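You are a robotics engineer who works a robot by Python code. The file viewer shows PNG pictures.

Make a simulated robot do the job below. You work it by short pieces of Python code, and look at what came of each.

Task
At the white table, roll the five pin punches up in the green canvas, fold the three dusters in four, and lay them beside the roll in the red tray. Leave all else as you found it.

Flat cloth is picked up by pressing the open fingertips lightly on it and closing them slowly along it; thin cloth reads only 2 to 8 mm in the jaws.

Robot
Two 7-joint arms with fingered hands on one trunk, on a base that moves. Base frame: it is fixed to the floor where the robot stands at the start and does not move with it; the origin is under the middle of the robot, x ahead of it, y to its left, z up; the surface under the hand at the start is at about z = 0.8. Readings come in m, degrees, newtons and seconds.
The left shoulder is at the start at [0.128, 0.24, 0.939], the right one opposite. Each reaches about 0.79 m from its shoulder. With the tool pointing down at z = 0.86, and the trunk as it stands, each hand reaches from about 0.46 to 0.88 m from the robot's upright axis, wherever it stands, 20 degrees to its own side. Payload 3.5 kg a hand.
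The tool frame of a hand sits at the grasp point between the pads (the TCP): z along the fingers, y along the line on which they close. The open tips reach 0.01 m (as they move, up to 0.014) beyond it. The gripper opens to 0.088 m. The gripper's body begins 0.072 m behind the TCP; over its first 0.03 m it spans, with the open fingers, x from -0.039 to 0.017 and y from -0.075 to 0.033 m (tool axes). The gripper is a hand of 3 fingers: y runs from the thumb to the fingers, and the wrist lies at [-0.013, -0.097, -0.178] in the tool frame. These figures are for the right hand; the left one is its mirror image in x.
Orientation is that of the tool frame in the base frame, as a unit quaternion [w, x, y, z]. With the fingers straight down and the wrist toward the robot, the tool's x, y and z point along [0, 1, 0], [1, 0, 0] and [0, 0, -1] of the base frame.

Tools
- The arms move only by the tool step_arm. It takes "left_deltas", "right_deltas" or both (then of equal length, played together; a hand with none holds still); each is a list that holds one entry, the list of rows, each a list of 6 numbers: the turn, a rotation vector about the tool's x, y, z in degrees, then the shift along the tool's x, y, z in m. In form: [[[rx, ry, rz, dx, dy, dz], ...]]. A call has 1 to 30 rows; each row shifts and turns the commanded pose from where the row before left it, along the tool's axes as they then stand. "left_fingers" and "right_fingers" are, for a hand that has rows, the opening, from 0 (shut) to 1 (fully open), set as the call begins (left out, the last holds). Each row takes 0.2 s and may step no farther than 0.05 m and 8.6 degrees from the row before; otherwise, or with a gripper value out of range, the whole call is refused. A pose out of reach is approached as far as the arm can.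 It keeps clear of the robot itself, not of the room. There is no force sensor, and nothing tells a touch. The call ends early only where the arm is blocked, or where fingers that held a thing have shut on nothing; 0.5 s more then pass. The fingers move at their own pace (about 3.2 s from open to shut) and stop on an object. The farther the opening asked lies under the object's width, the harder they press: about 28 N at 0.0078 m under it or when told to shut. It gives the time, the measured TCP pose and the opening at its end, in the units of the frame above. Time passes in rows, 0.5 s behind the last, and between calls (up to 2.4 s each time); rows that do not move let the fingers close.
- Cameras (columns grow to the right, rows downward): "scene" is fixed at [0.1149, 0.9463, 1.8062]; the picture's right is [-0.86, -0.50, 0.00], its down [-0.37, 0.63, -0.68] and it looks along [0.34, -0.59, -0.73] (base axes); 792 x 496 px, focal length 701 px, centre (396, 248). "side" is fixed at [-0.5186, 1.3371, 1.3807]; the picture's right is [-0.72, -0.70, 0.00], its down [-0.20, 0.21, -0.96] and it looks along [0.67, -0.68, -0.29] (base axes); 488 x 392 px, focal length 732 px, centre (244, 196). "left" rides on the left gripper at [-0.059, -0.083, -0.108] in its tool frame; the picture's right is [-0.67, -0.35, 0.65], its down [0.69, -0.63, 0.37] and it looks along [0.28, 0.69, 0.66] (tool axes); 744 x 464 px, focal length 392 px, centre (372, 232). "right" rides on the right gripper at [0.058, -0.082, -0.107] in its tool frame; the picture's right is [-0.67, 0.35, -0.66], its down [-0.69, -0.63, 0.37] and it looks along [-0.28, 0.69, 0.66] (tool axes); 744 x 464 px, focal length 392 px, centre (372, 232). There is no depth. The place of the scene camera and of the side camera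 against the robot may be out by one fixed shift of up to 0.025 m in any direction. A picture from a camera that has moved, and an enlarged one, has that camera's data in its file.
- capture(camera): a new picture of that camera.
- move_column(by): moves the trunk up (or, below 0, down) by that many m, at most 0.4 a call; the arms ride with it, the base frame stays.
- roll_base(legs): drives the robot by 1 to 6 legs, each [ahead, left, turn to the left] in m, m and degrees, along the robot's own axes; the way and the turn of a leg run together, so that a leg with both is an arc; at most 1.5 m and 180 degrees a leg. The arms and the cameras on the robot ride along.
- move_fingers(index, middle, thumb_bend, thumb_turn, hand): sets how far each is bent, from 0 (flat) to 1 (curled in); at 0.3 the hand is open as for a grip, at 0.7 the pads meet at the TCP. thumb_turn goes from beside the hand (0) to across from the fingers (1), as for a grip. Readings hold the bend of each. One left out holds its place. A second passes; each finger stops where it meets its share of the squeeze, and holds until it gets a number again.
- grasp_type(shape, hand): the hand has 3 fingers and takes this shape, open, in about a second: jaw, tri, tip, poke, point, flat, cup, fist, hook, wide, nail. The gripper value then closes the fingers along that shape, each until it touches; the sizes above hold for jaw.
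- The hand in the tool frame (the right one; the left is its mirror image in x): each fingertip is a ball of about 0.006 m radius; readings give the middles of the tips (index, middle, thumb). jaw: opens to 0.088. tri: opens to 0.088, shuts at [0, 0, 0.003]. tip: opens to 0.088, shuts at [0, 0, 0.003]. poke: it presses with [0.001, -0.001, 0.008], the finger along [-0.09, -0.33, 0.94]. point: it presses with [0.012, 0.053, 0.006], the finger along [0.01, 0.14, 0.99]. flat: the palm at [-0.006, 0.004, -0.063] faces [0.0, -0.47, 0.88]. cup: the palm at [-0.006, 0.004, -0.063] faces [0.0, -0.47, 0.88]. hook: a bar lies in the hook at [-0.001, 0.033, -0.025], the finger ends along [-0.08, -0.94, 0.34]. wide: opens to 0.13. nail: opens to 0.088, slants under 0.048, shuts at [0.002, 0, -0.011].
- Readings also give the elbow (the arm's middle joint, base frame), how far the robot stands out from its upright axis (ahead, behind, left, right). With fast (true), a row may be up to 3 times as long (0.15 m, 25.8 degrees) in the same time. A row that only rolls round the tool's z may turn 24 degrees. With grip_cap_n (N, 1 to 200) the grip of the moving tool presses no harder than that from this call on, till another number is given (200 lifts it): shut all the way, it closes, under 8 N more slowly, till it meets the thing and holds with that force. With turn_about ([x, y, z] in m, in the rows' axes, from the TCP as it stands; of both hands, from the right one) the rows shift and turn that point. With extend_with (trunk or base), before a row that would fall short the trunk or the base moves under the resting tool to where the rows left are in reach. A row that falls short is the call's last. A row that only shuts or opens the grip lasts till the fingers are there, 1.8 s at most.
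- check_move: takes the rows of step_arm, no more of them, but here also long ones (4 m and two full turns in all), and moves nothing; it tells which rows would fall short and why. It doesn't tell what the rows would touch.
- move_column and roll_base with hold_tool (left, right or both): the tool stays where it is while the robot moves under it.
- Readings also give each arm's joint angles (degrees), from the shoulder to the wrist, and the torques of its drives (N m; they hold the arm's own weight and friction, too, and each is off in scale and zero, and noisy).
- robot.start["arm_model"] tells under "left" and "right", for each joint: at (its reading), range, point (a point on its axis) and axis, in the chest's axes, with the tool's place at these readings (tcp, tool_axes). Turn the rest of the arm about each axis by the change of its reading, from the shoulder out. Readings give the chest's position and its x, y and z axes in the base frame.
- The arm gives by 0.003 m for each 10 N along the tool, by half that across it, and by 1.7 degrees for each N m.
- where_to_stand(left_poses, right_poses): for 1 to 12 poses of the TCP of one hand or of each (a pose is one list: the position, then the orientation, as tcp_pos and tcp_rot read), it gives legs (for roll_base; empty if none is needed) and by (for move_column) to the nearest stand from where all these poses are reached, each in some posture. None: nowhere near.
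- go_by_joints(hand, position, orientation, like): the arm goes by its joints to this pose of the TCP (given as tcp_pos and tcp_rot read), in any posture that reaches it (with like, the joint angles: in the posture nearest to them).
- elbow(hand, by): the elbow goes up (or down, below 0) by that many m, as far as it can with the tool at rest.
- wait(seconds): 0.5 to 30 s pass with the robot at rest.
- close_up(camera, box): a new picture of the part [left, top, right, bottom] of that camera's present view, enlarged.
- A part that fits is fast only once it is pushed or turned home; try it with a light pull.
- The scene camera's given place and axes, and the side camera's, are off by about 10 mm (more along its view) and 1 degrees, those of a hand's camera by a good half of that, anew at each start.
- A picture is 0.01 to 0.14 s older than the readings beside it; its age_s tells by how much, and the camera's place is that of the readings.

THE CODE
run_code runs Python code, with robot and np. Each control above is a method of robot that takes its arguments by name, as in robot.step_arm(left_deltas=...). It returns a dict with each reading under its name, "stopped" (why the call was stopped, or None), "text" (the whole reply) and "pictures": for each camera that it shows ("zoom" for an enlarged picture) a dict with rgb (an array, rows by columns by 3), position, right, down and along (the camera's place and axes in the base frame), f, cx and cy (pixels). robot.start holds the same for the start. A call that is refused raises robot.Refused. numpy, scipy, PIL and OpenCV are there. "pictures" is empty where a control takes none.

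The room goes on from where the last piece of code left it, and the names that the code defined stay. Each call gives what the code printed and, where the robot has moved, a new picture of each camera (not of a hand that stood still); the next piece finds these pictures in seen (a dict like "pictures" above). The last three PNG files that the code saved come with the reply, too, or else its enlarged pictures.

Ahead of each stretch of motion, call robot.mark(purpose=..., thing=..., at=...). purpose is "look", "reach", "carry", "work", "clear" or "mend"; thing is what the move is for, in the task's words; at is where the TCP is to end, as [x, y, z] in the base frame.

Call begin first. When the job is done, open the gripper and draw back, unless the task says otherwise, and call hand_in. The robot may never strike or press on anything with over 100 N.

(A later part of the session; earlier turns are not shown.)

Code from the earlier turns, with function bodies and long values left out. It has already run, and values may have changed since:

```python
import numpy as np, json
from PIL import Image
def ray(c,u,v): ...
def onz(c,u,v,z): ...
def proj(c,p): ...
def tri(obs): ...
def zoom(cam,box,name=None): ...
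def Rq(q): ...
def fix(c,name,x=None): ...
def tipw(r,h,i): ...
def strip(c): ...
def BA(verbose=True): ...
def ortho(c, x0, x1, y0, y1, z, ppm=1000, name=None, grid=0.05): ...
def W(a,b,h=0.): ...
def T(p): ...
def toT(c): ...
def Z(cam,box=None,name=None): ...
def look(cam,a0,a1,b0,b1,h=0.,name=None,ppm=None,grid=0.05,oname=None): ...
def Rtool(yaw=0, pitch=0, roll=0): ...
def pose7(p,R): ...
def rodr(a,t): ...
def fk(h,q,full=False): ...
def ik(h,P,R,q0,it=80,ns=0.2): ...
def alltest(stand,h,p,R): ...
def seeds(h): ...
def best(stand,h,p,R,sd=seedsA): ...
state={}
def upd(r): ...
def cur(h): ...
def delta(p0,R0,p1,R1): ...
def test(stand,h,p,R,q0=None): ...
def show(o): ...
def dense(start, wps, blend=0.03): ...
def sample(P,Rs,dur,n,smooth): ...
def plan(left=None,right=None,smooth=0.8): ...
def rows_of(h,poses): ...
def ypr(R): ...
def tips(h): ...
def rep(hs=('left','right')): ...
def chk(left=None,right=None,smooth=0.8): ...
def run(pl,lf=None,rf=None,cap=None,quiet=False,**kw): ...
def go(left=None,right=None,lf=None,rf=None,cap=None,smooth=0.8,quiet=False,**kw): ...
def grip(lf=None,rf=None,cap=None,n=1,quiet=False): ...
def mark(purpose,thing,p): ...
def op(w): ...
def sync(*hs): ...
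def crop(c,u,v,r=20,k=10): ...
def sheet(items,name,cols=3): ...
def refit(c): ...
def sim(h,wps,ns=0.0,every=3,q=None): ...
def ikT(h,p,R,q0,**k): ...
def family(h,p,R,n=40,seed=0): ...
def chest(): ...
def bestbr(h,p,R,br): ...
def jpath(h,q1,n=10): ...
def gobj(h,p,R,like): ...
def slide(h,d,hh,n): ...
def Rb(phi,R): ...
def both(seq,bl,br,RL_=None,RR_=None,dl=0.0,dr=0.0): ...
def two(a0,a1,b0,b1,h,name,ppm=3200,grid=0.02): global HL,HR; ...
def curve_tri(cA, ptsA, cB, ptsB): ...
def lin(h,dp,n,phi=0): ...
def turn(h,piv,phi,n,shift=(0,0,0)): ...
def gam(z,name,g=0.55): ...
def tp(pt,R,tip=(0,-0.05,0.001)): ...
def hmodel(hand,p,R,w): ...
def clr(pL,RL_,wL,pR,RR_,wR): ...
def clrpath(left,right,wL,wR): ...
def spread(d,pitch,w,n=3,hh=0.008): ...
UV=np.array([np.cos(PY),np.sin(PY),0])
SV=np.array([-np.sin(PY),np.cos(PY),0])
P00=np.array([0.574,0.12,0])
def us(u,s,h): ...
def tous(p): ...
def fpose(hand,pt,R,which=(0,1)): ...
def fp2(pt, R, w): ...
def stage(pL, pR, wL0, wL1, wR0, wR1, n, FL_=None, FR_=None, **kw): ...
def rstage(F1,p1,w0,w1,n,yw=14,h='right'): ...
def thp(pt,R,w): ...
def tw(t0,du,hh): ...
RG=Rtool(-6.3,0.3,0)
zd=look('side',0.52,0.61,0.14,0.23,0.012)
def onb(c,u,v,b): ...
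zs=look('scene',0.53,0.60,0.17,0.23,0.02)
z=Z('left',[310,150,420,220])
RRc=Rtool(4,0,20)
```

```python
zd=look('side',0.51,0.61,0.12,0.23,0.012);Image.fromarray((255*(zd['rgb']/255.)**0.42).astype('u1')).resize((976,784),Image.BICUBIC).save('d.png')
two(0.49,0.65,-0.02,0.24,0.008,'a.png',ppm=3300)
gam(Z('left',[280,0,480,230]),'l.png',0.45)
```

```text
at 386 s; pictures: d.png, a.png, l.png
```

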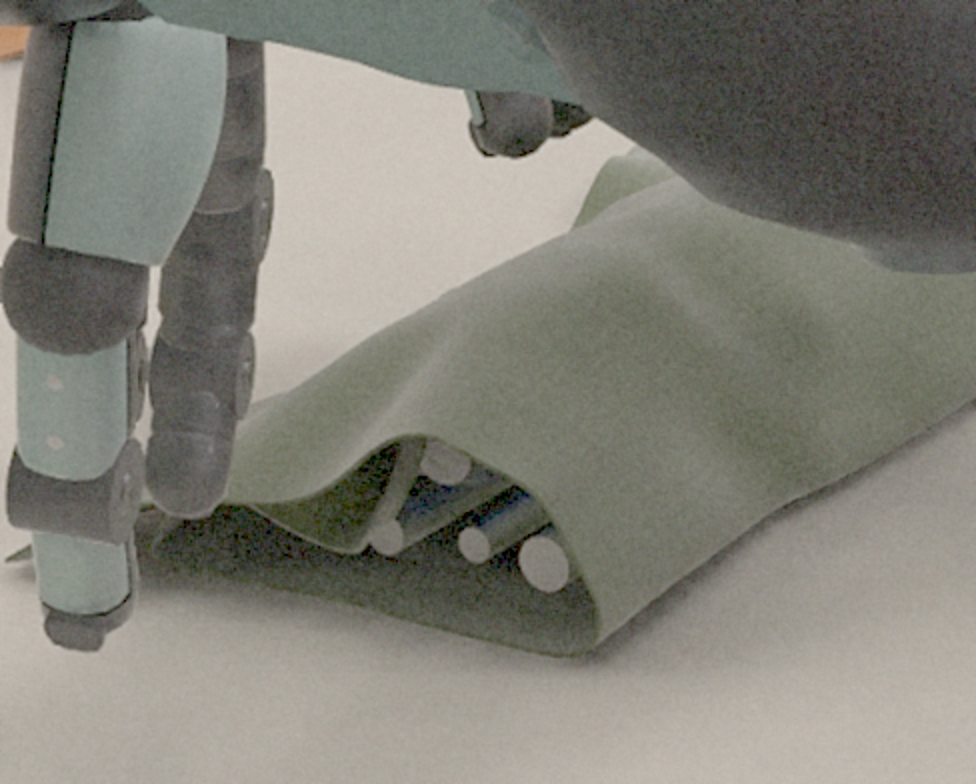

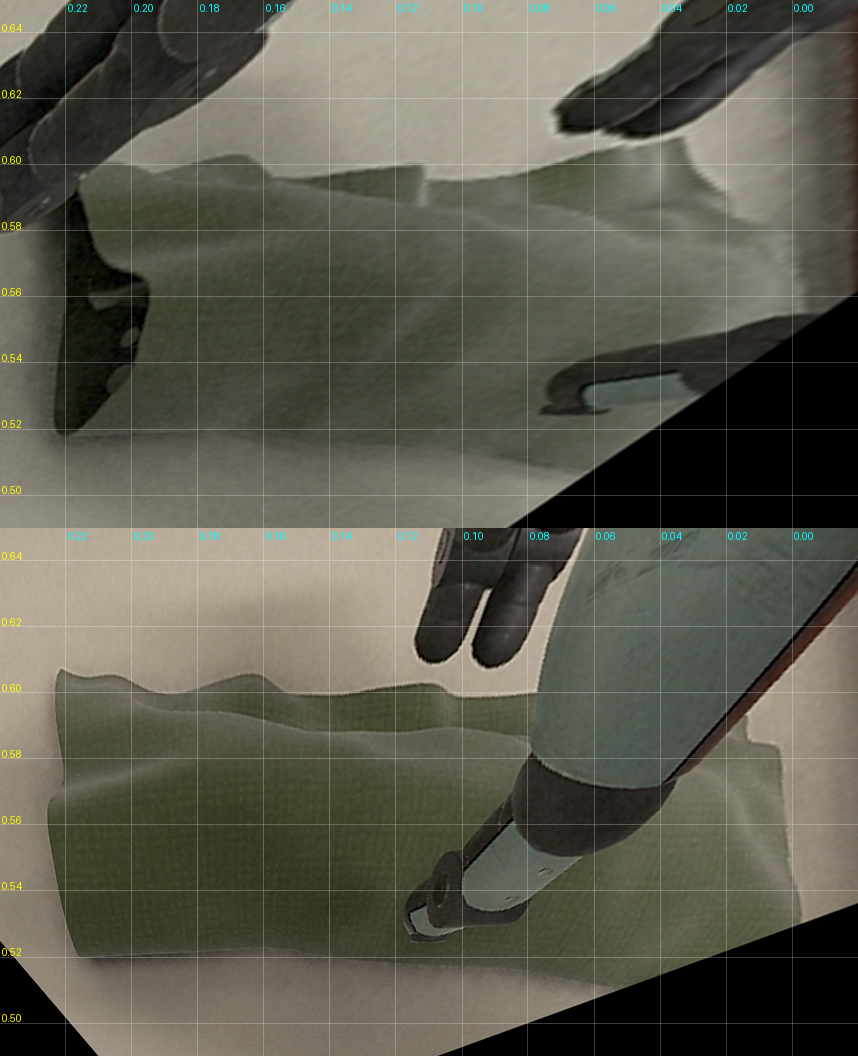

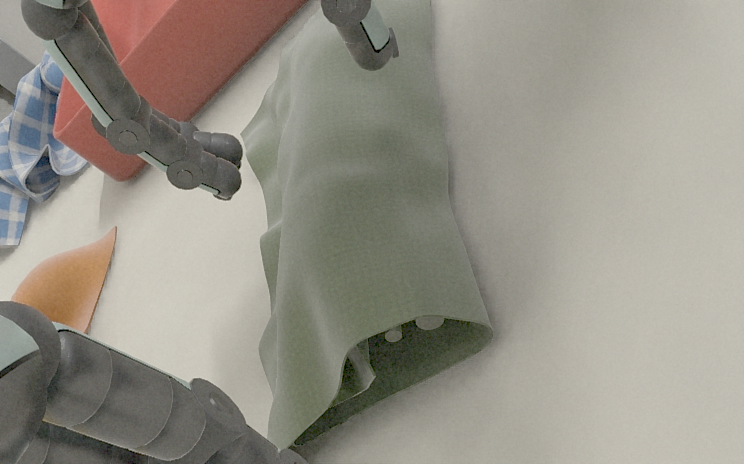

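```python
print('P3',onb(zd,545/2,563/2,0.206),'P5',onb(zd,475/2,545/2,0.199),'P4',onb(zd,386/2,538/2,0.2),'top',onb(zd,445/2,462/2,0.176),onb(zd,445/2,462/2,0.195))
zl=Z('left',[340,140,440,215]);gam(zl,'l.png',0.35)
zd2=look('side',0.55,0.60,0.17,0.21,0.006);Image.fromarray((255*(zd2['rgb']/255.)**0.33).astype('u1')).resize((976,784),Image.BICUBIC).save('d.png')
zs=look('scene',0.49,0.63,-0.02,0.24,0.008);gam(zs,'s.png',0.55)
```

```text
P3 [0.5354 0.206  0.0098] P5 [0.5504 0.199  0.0073] P4 [0.5643 0.2    0.0062] top [0.568  0.176  0.0086] [0.5573 0.195  0.0172]
at 386 s; pictures: l.png, d.png, s.png
```

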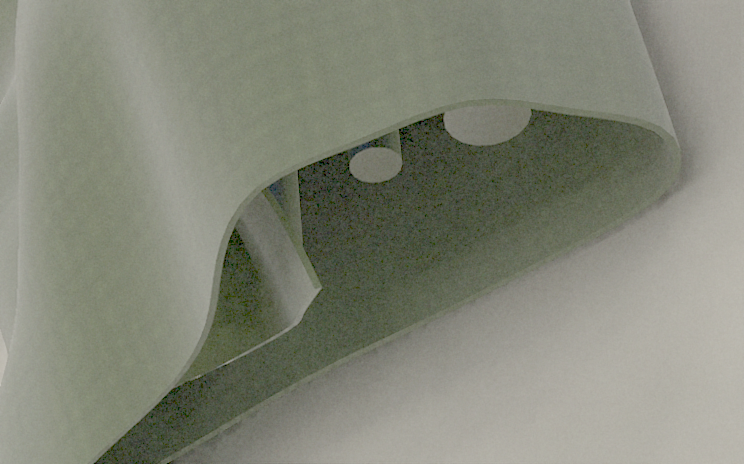

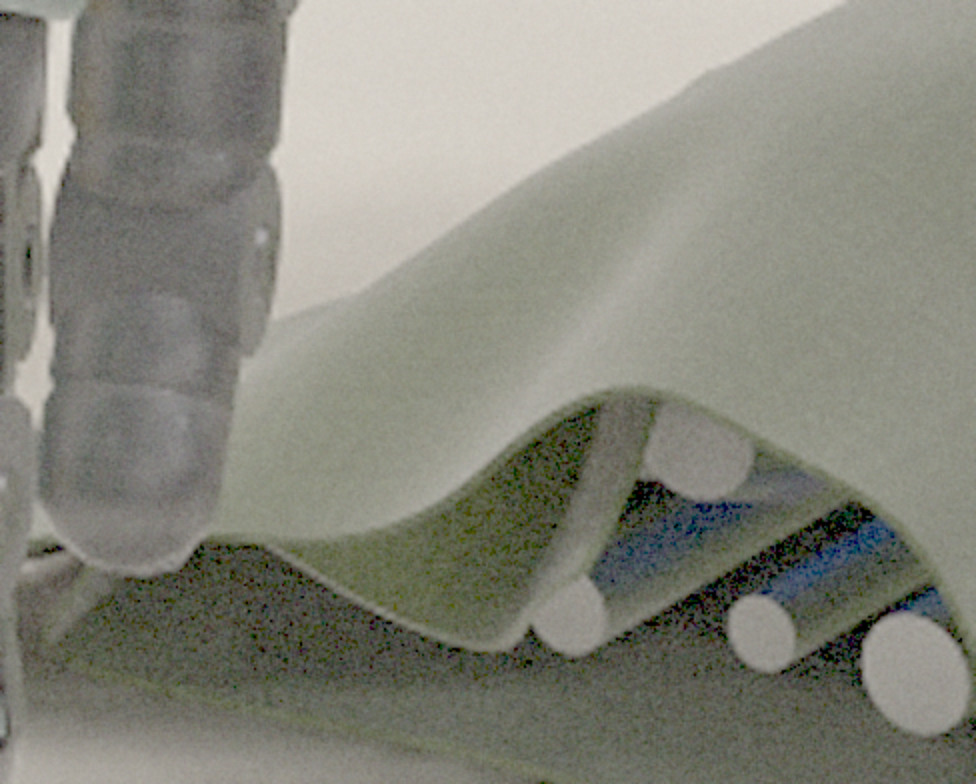

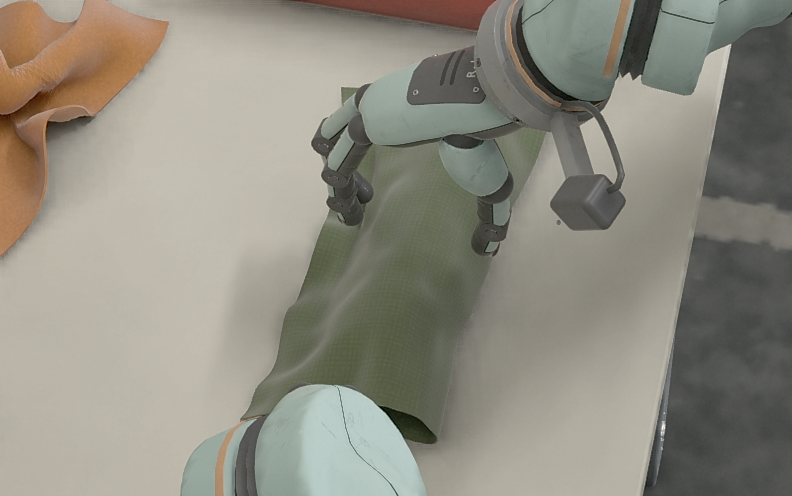

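```python
rep()
sc=Z('scene',None,'scene.png');zl=Z('left',None,'left.png');zr=Z('right',None,'right.png')
```

```text
left p [0.5447 0.3042 0.0509] ypr [-70.    0.   -0.3] off [-0.3 -0.8  0.9] w 0.0293 el [0.29 0.57 0.27] q [ 64  58 -59  89 114 -61 -20]
    tips [[0.5469, 0.2828, 0.0478], [0.5603, 0.2876, 0.0476], [0.5366, 0.325, 0.0483]] bend [0.57, 0.56, 0.58, 1.0]
right p [0.5507 0.1225 0.0458] ypr [-5.9  0.5  0.7] off [0. 0. 0.] w 0.0562 el [ 0.3  -0.11  0.14] q [  54   13  -40   92   47 -115   98]
    tips [[0.5849, 0.1256, 0.0413], [0.5838, 0.1104, 0.0426], [0.517, 0.1255, 0.0426]] bend [0.44, 0.45, 0.45, 0.99]
at 386 s; pictures: scene.png, left.png, right.png
```

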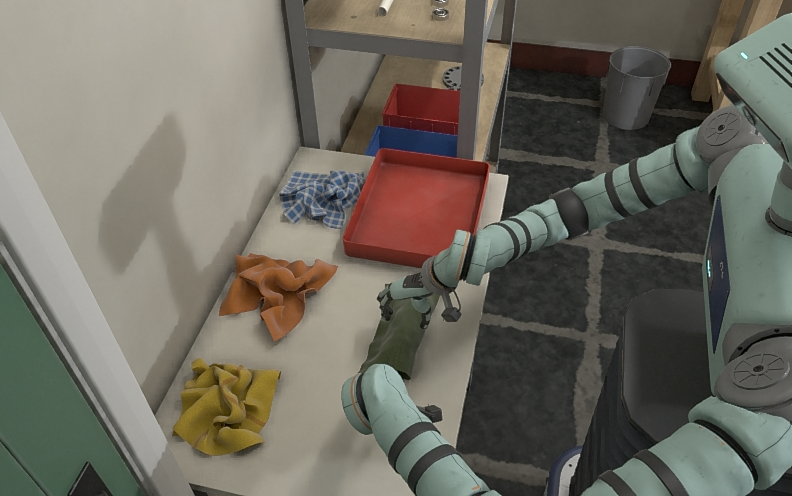

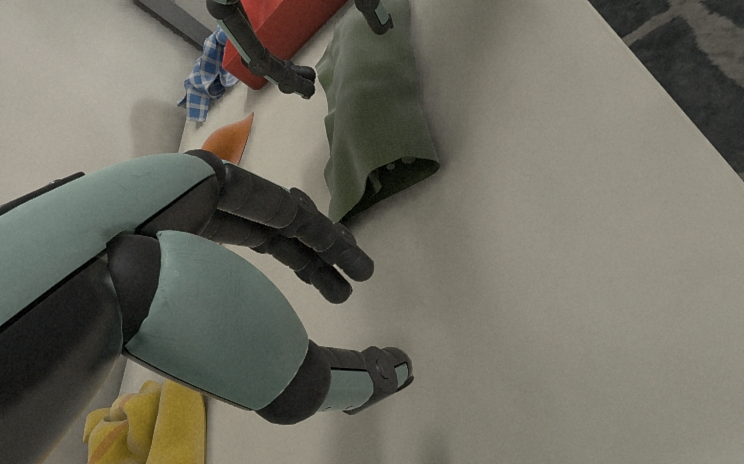

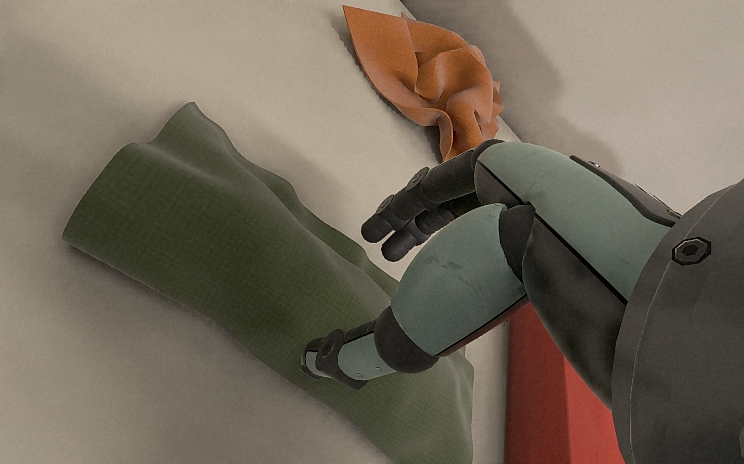

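```python
z1=Z('left',(310,120,460,240));gam(z1,'z1.png',0.5)
z2=look('side',0.50,0.62,0.17,0.24,0.0);gam(z2,'z2.png',0.5)
z3=look('scene',0.48,0.64,-0.02,0.25,0.0);gam(z3,'z3.png',0.6)
```

```text
at 386 s; pictures: z1.png, z2.png, z3.png
```

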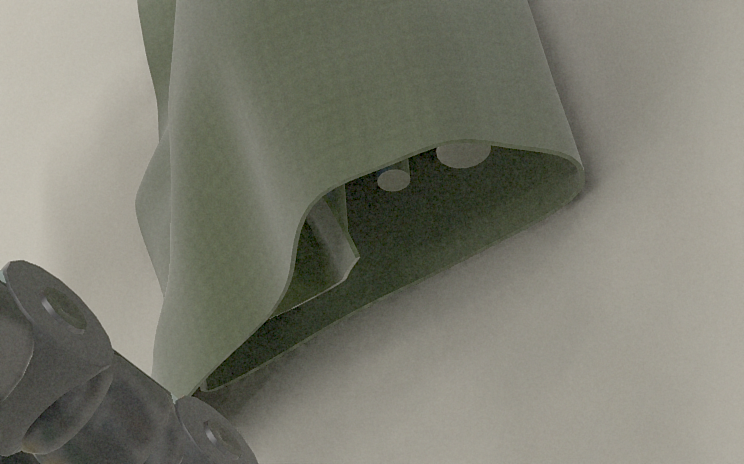

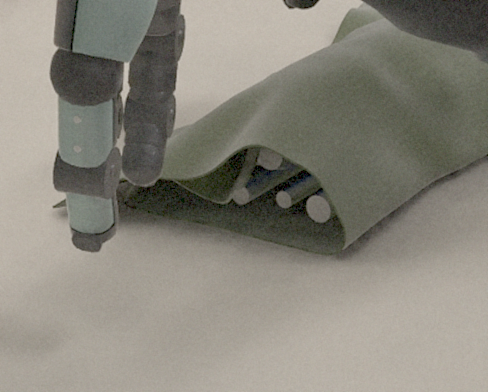

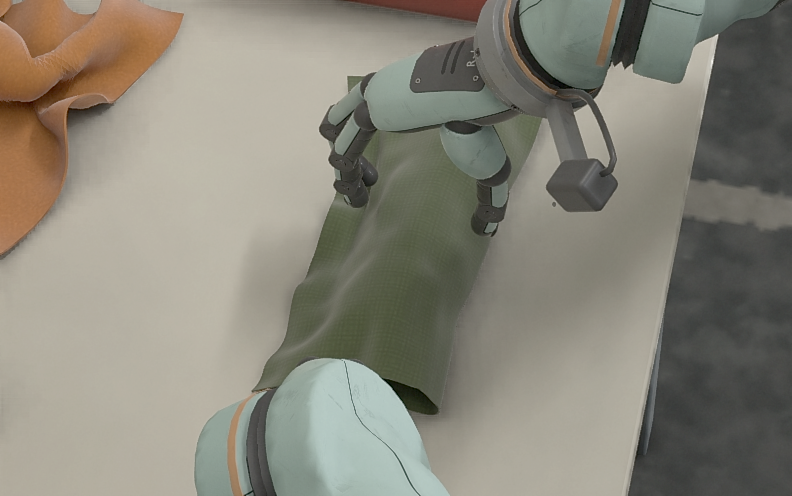

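```python
c0=toT(fix(robot.start['pictures']['scene'],'scene'))
ortho(c0,0.40,0.95,-0.36,0.48,0.0,1200,'start.png',0.05)
print(robot.start.keys())
```

```text
dict_keys(['stopped', 'text', 'clock', 'left_tcp_pos', 'left_tcp_rot', 'left_gripper_width', 'left_shape', 'left_bend', 'left_fingertips', 'left_joint angles', 'left_joint torques', 'left_elbow', 'right_tcp_pos', 'right_tcp_rot', 'right_gripper_width', 'right_shape', 'right_bend', 'right_fingertips', 'right_joint angles', 'right_joint torques', 'right_elbow', 'trunk travel left (down, up)', 'robot x, y, heading', 'stands out', 'chest position', 'chest axes', 'pictures', 'arm_model'])
at 386 s; pictures: start.png
```

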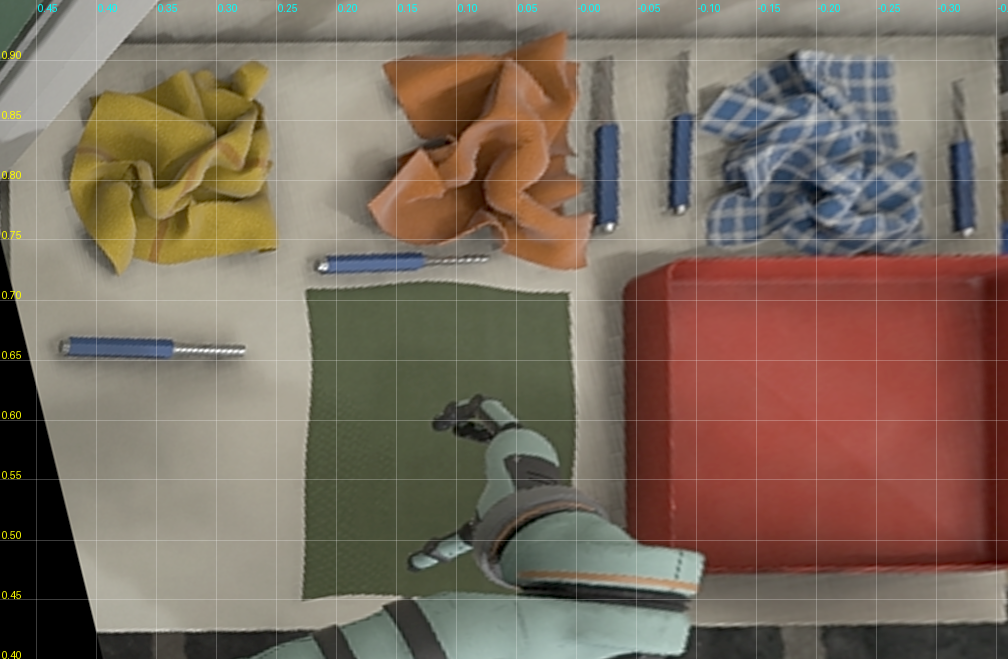

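```python
print(P00,UV,SV)
S8=0.008
R8=Rtool(-6.3,0.3)
pf=np.array(us(0.020,S8,0.0078))
p0=fp2(pf,R8,0.074);print(p0,tous(p0))
mark('reach','green canvas roll',p0)
go(right=[((p0[0],p0[1],0.036),R8,0.004),(p0,R8,0.007)],rf=op(0.074),cap=12)
z1=Z('left',(250,0,480,240));gam(z1,'z1.png',0.5)
z2=look('side',0.50,0.62,0.10,0.24,0.0);gam(z2,'z2.png',0.5)
```

```text
[0.574 0.12  0.   ] [ 0.994  -0.1097  0.    ] [0.1097 0.994  0.    ]
(np.float64(0.5524976781526874), np.float64(0.13042248432186018), np.float64(0.010777427672356434)) [-0.0225  0.008   0.0108]
right p [0.5527 0.1305 0.0106] ypr [-6.4  0.4  0. ] off [ 0.2  0.  -0.2] w 0.0752 el [ 0.29 -0.11  0.13] q [  54   12  -44   86   42 -108   97]
    tips [[0.5962, 0.1305, 0.0066], [0.5938, 0.1167, 0.008], [0.5092, 0.1352, 0.0075]] bend [0.36, 0.37, 0.36, 0.98]
at 388 s; pictures: scene, right, side, z1.png, z2.png
```

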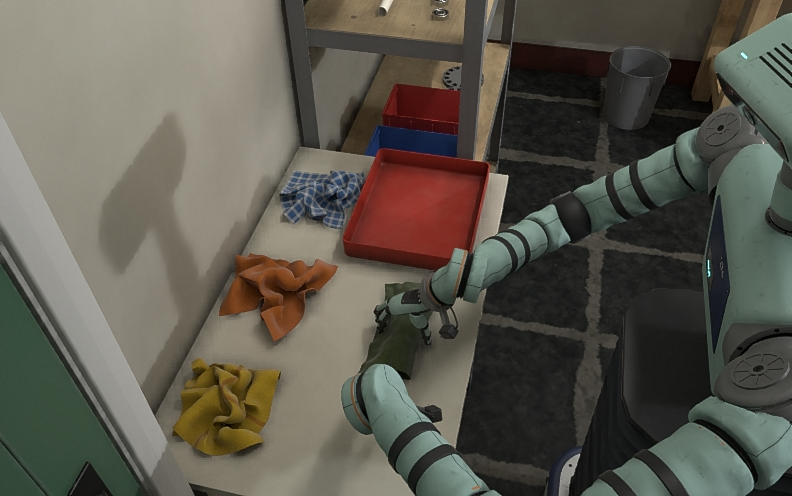

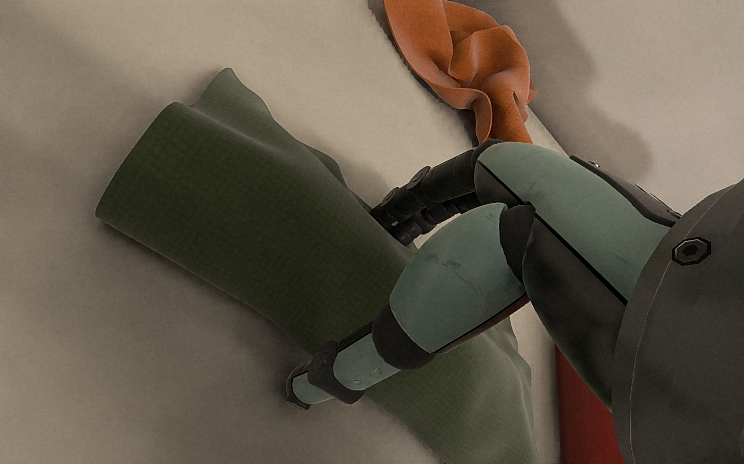

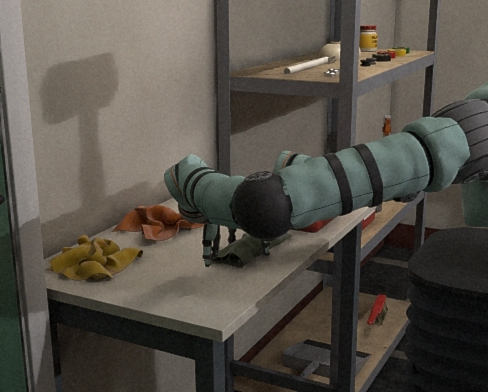

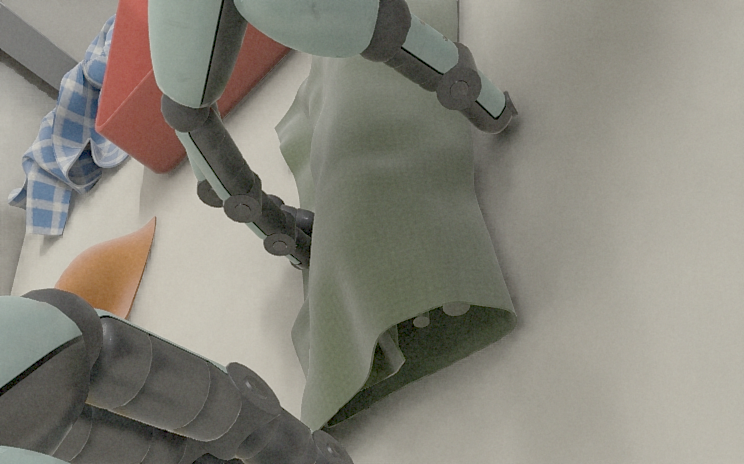

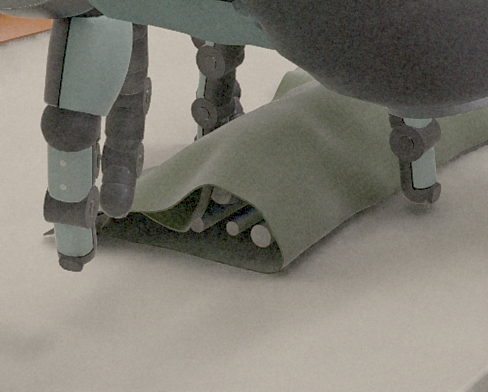

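```python
def RP(phi,yaw=-6.3,roll=0): return Rtool(yaw,0.3-phi,roll)
seq=[(0.0695,0),(0.064,0),(0.0585,2),(0.054,5),(0.052,8)]
pl=[(np.array(fp2(pf,RP(ph),w)),RP(ph)) for w,ph in seq]
mark('work','green canvas roll',pl[-1][0])
run({'right':pl},rf=op(0.052),cap=12)
z1=Z('left',(250,0,480,240));gam(z1,'z1.png',0.5)
z2=look('side',0.50,0.62,0.10,0.24,0.0);gam(z2,'z2.png',0.5)
```

```text
right p [0.5636 0.1292 0.0161] ypr [-6.3 -7.8  0.2] off [-0.5  0.   0.9] w 0.0509 el [ 0.32 -0.1   0.16] q [  59   12  -42   79   53 -110   95]
    tips [[0.5924, 0.1313, 0.0089], [0.5917, 0.1171, 0.0089], [0.5309, 0.1327, 0.0175]] bend [0.49, 0.48, 0.45, 0.99]
at 390 s; pictures: scene, right, side, z1.png, z2.png
```

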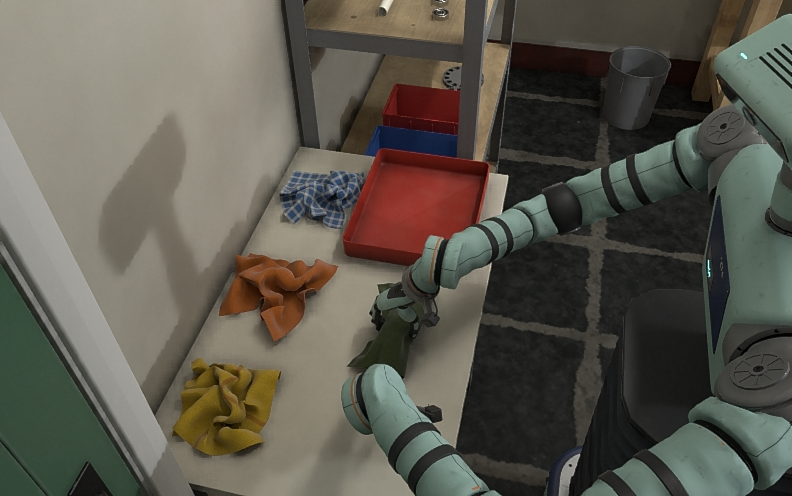

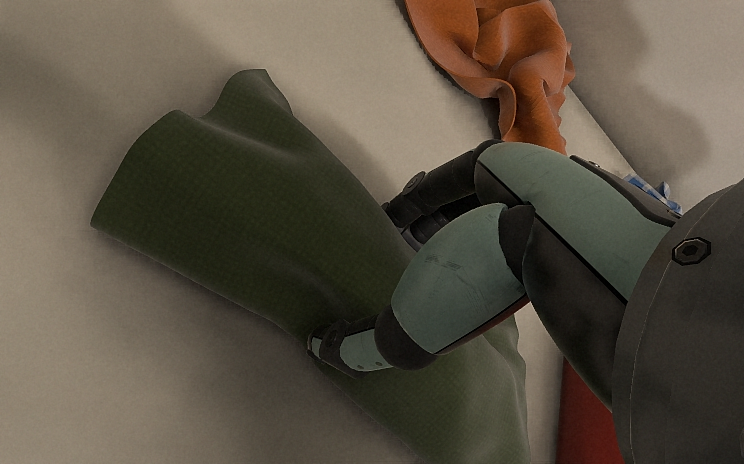

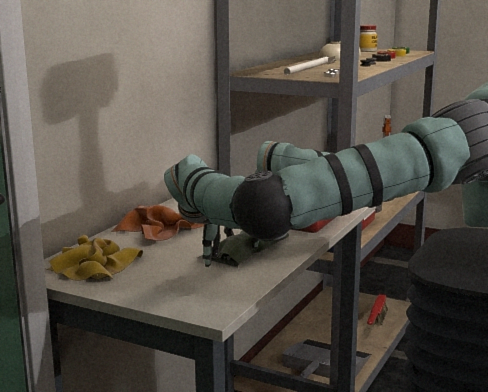

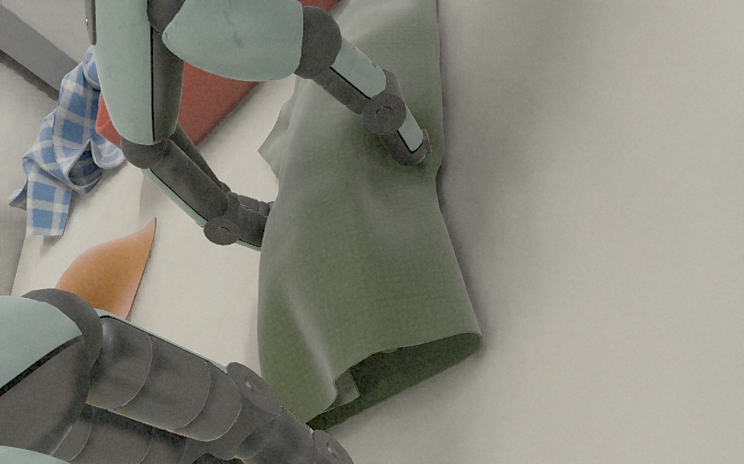

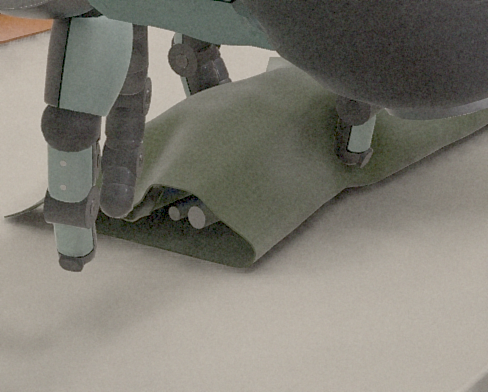

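```python
zs=look('side',0.52,0.62,0.18,0.23,0.0);gam(zs,'z2.png',0.45)
zl=Z('left',(310,130,430,215));gam(zl,'z1.png',0.4)
z3=look('scene',0.48,0.66,-0.02,0.25,0.0);gam(z3,'z3.png',0.6)
```

```text
at 390 s; pictures: z2.png, z1.png, z3.png
```

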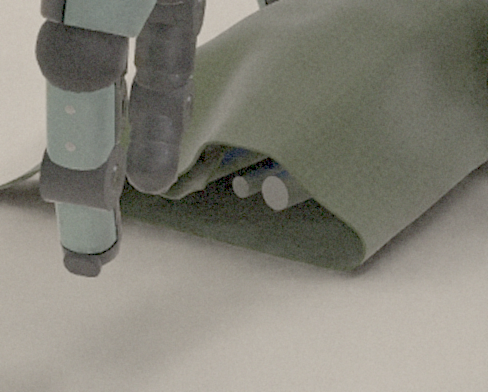

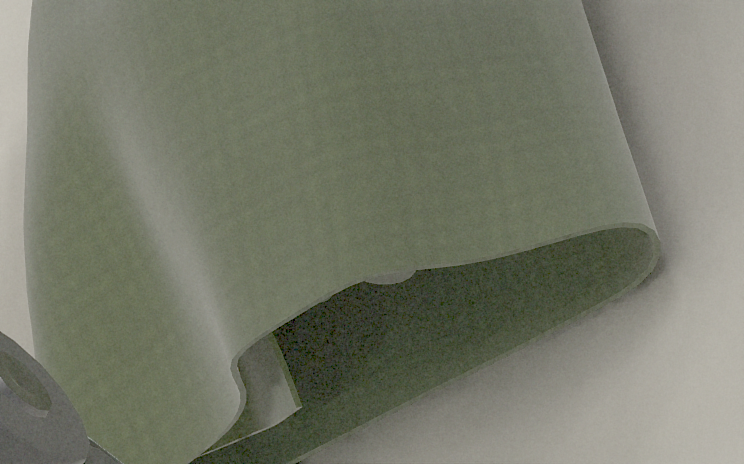

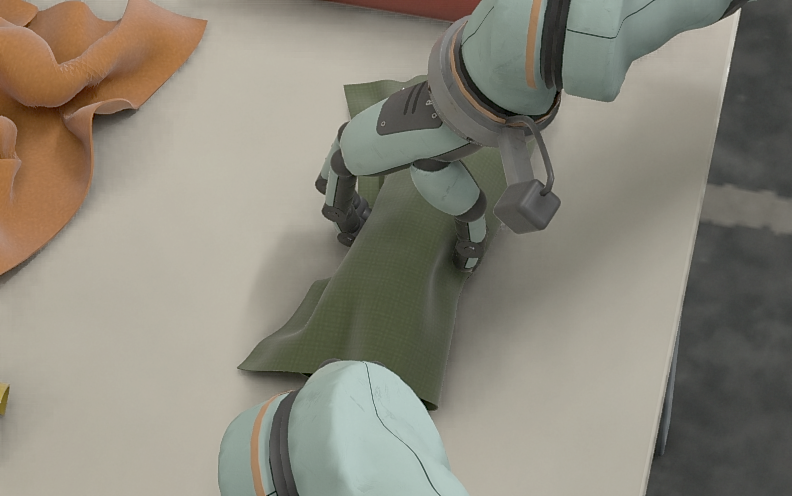

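```python
print(tri([(zs,275,193),(zl,388,269)]))
print(onb(zs,275,193,0.204),onb(zs,241,186,0.198))
print(tri([(zs,365,255),(zl,660,248)]))
ortho(z3,0.48,0.66,-0.02,0.25,0.012,3500,'o1.png',0.02)
zr=Z('right');ortho(zr,0.48,0.66,-0.02,0.25,0.012,3500,'o2.png',0.02)
zl0=Z('left');ortho(zl0,0.48,0.66,-0.02,0.25,0.012,3500,'o3.png',0.02)
```

```text
(array([0.5601, 0.2057, 0.0118]), array([0.001, 0.001]))
[0.5621 0.204  0.011 ] [0.5744 0.198  0.0084]
(array([0.5292, 0.221 , 0.0082]), array([0.0005, 0.0005]))
at 390 s; pictures: o1.png, o2.png, o3.png
```

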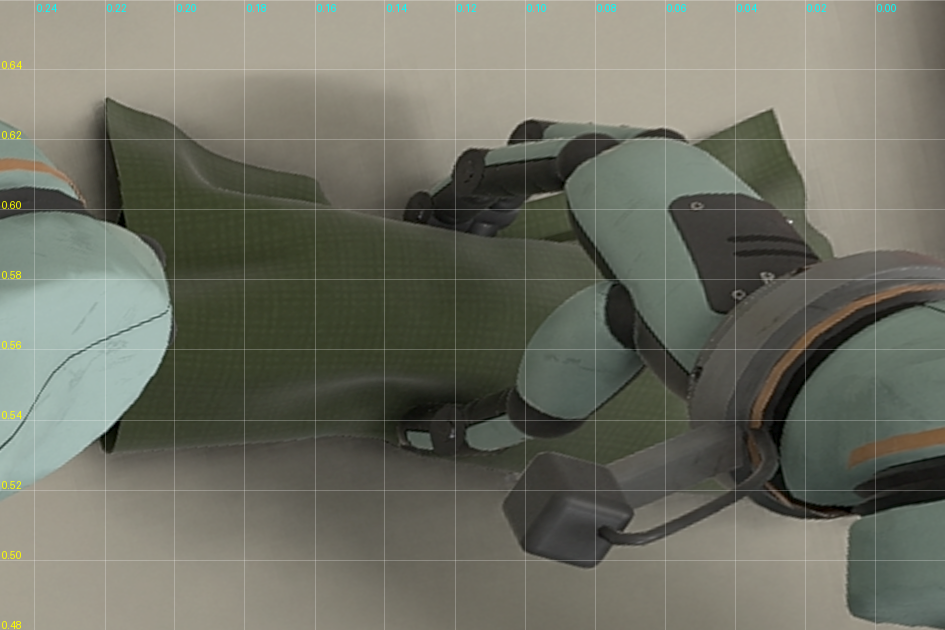

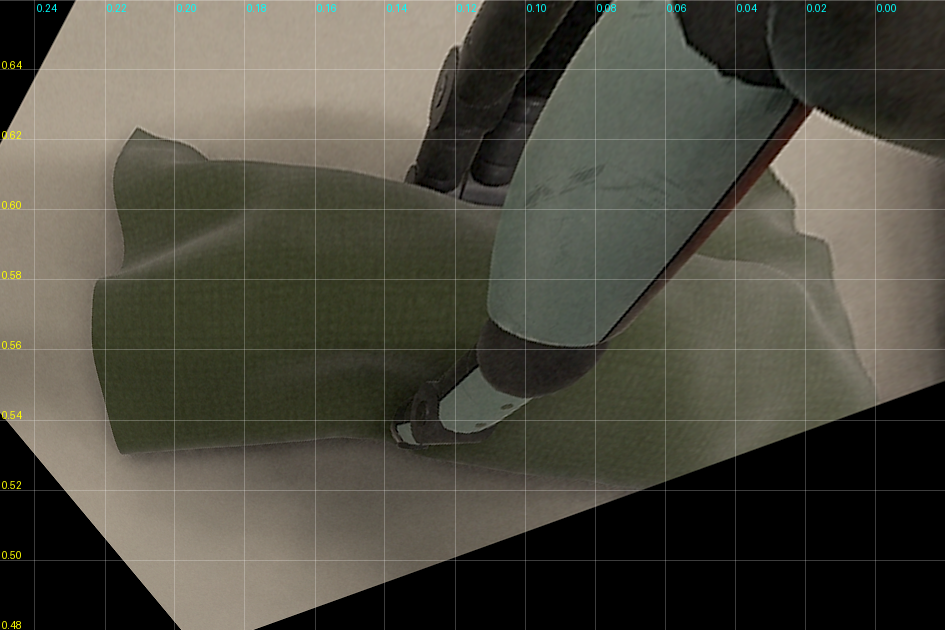

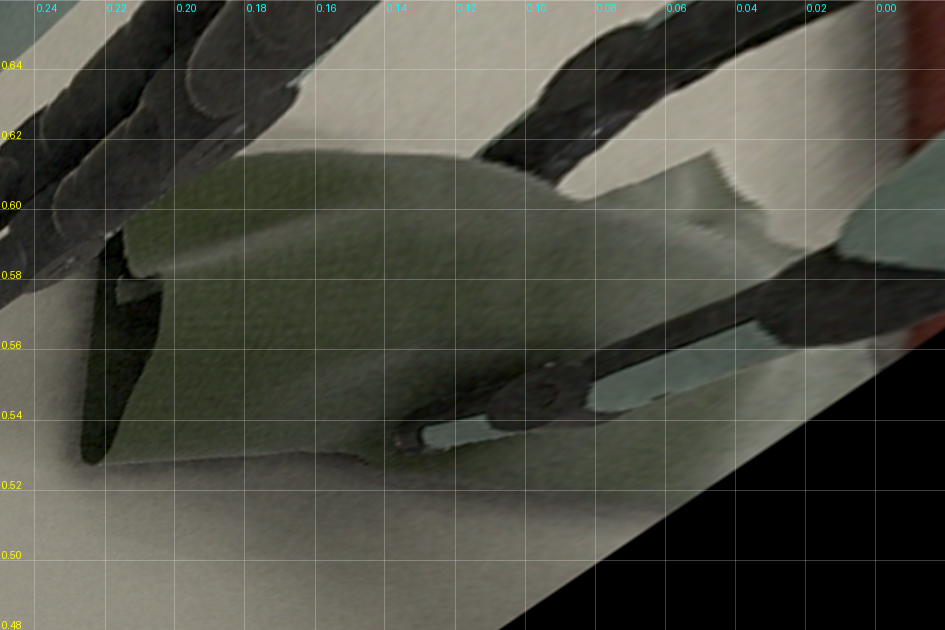

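```python
f0=np.array([0.592,0.1245,0.0078]);dv=np.array([np.cos(np.radians(-9)),np.sin(np.radians(-9)),0])
seq=[(0.0565,11,0.000,0.0074),(0.062,14,0.003,0.0070),(0.0675,15,0.008,0.0068),(0.073,15,0.013,0.0068),(0.078,15,0.018,0.0068),(0.078,16,0.023,0.0068),(0.078,17,0.027,0.0068)]
pl=[]
for w,ph,d,hh in seq:
    q=f0+dv*d;q[2]=hh;pl.append((np.array(fp2(q,RP(ph),w)),RP(ph)))
mark('work','green canvas tail',pl[-1][0])
try: run({'right':pl},rf=op(0.078),cap=12)
except RuntimeError as e: print(e)
zs=look('side',0.52,0.62,0.16,0.23,0.0);gam(zs,'z2.png',0.45)
zl=Z('left',(230,0,480,240));gam(zl,'z1.png',0.5)
z3=look('scene',0.48,0.66,-0.02,0.25,0.0);ortho(z3,0.48,0.66,-0.02,0.25,0.006,3500,'o1.png',0.02)
```

```text
right p [0.577  0.1252 0.0232] ypr [ -6.4 -16.5   0.3] off [-0.2  0.3  0.5] w 0.0779 el [ 0.33 -0.09  0.18] q [  65   11  -38   68   62 -111   90]
    tips [[0.6192, 0.1253, 0.0071], [0.6198, 0.1114, 0.0058], [0.5339, 0.1296, 0.034]] bend [0.35, 0.34, 0.36, 0.98]
at 392 s; pictures: scene, right, side, z2.png, z1.png, o1.png
```

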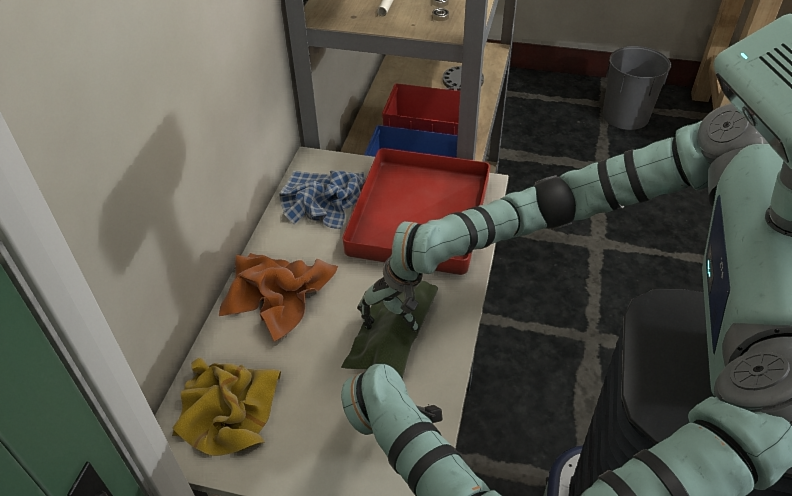

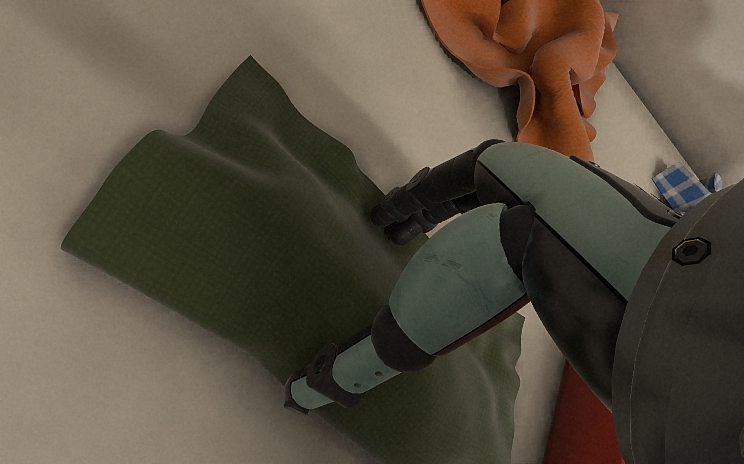

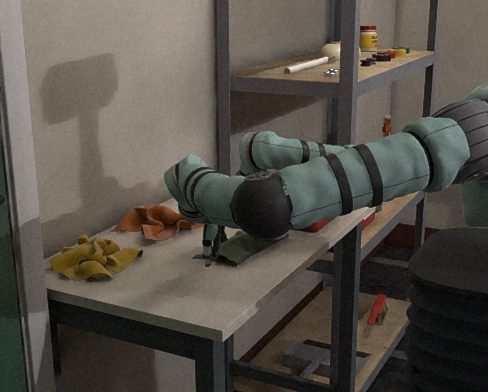

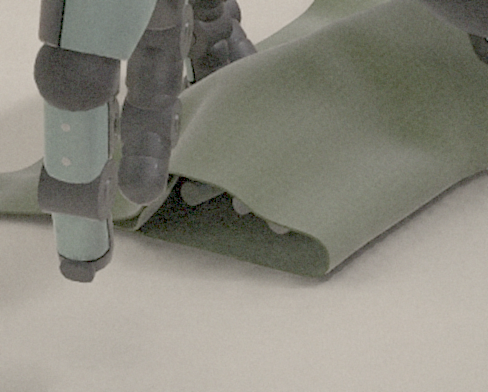

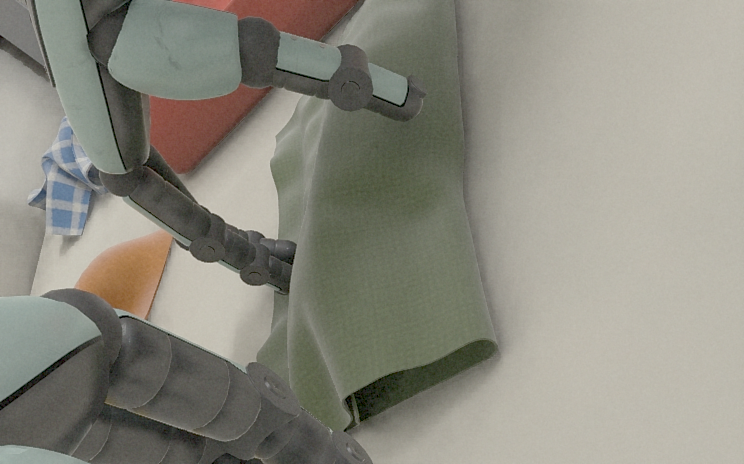

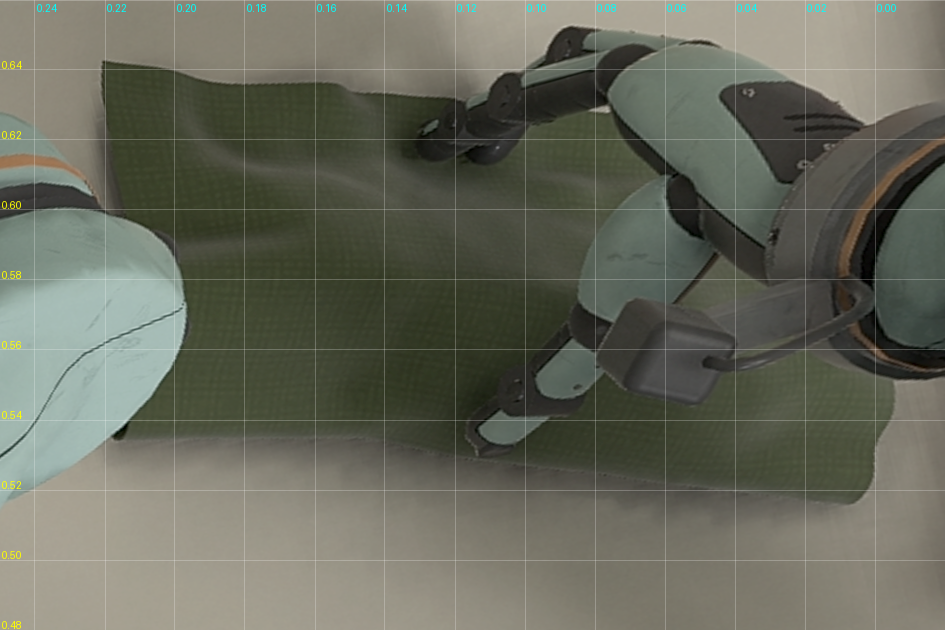

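```python
zr=Z('right');ortho(zr,0.48,0.66,-0.02,0.25,0.012,3500,'o2.png',0.02)
zl0=Z('left');ortho(zl0,0.48,0.66,-0.02,0.25,0.012,3500,'o3.png',0.02)
for sl,sr,ro in[(0.03,-0.04,20),(0.03,-0.04,24),(0.028,-0.037,24),(0.035,-0.04,20)]:
  for pit in(6,-15):
    RL_=Rtool(-7,pit,-ro);RR_=Rtool(-7,pit,ro)
    print(sl,sr,ro,pit,clr(us(-0.01,sl,0.012),RL_,0.06,us(-0.01,sr,0.012),RR_,0.06))
print(state['left_fingertips'],state['right_fingertips'])
```

```text
0.03 -0.04 20 6 (np.float64(-0.01), 12, 12)
0.03 -0.04 20 -15 (np.float64(-0.01), 12, 12)
0.03 -0.04 24 6 (np.float64(0.007), 12, 12)
0.03 -0.04 24 -15 (np.float64(0.007), 12, 12)
0.028 -0.037 24 6 (np.float64(0.002), 12, 12)
0.028 -0.037 24 -15 (np.float64(0.002), 12, 12)
0.035 -0.04 20 6 (np.float64(-0.005), 12, 12)
0.035 -0.04 20 -15 (np.float64(-0.005), 12, 12)
[[-0.0053, 0.0209, 0.0031], [0.009, 0.0209, 0.0033], [-0.0005, -0.0223, 0.0026]] [[0.0048, 0.0447, 0.0036], [-0.0089, 0.0472, 0.0042], [-0.0004, -0.0447, 0.0019]]
at 392 s; pictures: o2.png, o3.png
```

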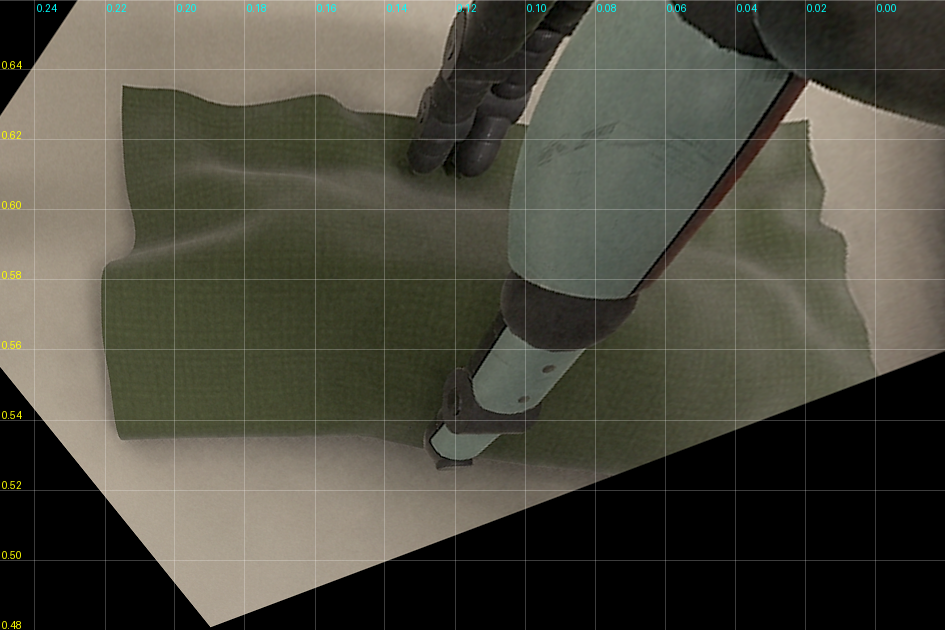

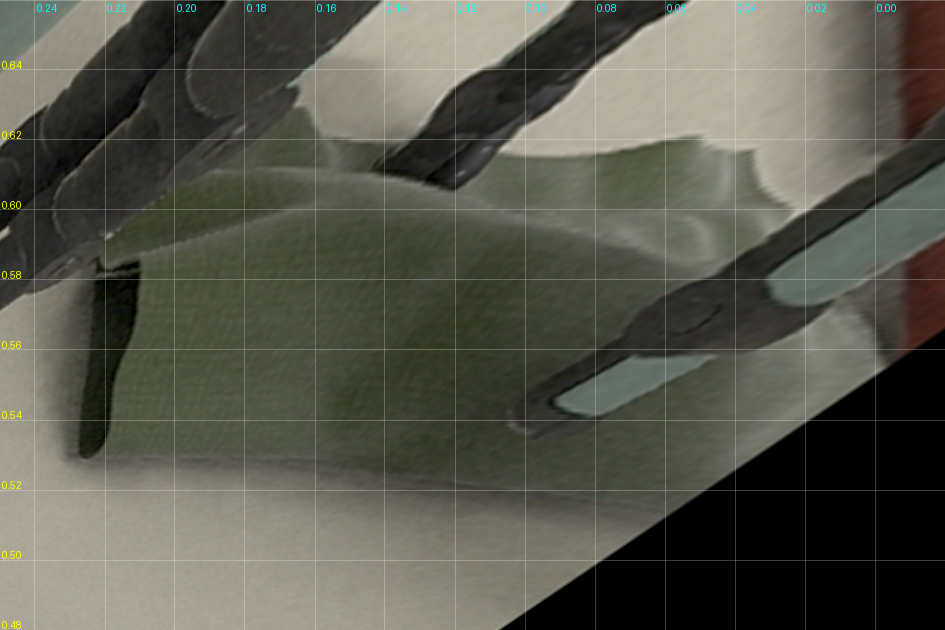

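```python
def RLs(pit,dy=10,ro=20): return Rtool(-6.3-dy,pit,-ro)
def RRs(pit,dy=10,ro=20): return Rtool(-6.3+dy,pit,ro)
for dy,ro in[(10,20),(10,23),(12,20),(14,18)]:
  for pit in(6,-18):
    print(dy,ro,pit,clr(us(-0.005,0.022,0.012),RLs(pit,dy,ro),0.07,us(-0.005,-0.040,0.012),RRs(pit,dy,ro),0.07))
wl=[(us(-0.015,0.11,0.065),Rtool(-40,3,-12),0.02),(us(-0.007,0.024,0.05),RLs(5,11,22),0.015)]
wr=[(us(-0.003,-0.02,0.05),Rtool(-3,-8,10),0.012),(us(-0.007,-0.040,0.05),RRs(5,11,22),0.012)]
print(clrpath(wl,wr,0.085,0.085))
chk(wl,wr);sim('left',wl);sim('right',wr)
```

```text
10 20 6 (np.float64(0.015), 12, 12)
10 20 -18 (np.float64(-0.003), 12, 12)
10 23 6 (np.float64(0.023), 4, 4)
10 23 -18 (np.float64(0.009), 12, 12)
12 20 6 (np.float64(0.021), 4, 4)
12 20 -18 (np.float64(-0.0), 12, 12)
14 18 6 (np.float64(0.018), 4, 4)
14 18 -18 (np.float64(-0.005), 12, 12)
(np.float64(0.021), 4, 4)
13 rows: every row is in reach
left fingertips at the last pose, as now bent (base frame): [[0.527, 0.291, 0.851], [0.528, 0.303, 0.845], [0.485, 0.296, 0.846]]
right fingertips at the last pose, as now bent (base frame): [[0.558, 0.257, 0.852], [0.564, 0.245, 0.847], [0.476, 0.22, 0.844]]
0 [0.55 0.3  0.05] err 0.000 m 50 [ 64  57 -59  87 114 -60 -18] el [0.29 0.56 0.26] wr [0.52 0.4  0.23]
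3 [0.56 0.26 0.06] err 0.000 m 56 [ 68  54 -63  88 104 -52   5] el [0.31 0.55 0.27] wr [0.52 0.36 0.23]
6 [0.57 0.21 0.06] err 0.000 m 55 [ 71  50 -67  89  89 -46  33] el [0.32 0.53 0.27] wr [0.52 0.32 0.23]
9 [0.57 0.17 0.06] err 0.000 m 53 [ 70  45 -67  91  72 -46  58] el [0.33 0.51 0.25] wr [0.5  0.28 0.21]
12 [0.57 0.14 0.05] err 0.000 m 53 [ 68  41 -65  91  61 -50  75] el [0.33 0.49 0.23] wr [0.49 0.25 0.2 ]
0 [0.58 0.12 0.03] err 0.000 m 34 [  64   11  -38   68   62 -109   89] el [ 0.33 -0.09  0.18] wr [0.53 0.11 0.22]
3 [0.57 0.1  0.05] err 0.000 m 42 [  57   19  -36   86   59 -104   89] el [ 0.31 -0.14  0.15] wr [0.5  0.06 0.23]
6 [0.56 0.08 0.05] err 0.000 m 45 [ 46  27 -33  99  51 -81  76] el [ 0.27 -0.2   0.13] wr [0.46 0.   0.21]
7 [0.56 0.08 0.05] err 0.000 m 45 [ 44  28 -33  99  50 -78  74] el [ 0.26 -0.2   0.12] wr [ 0.46 -0.01  0.2 ]
at 392 s; pictures: scene, side
```

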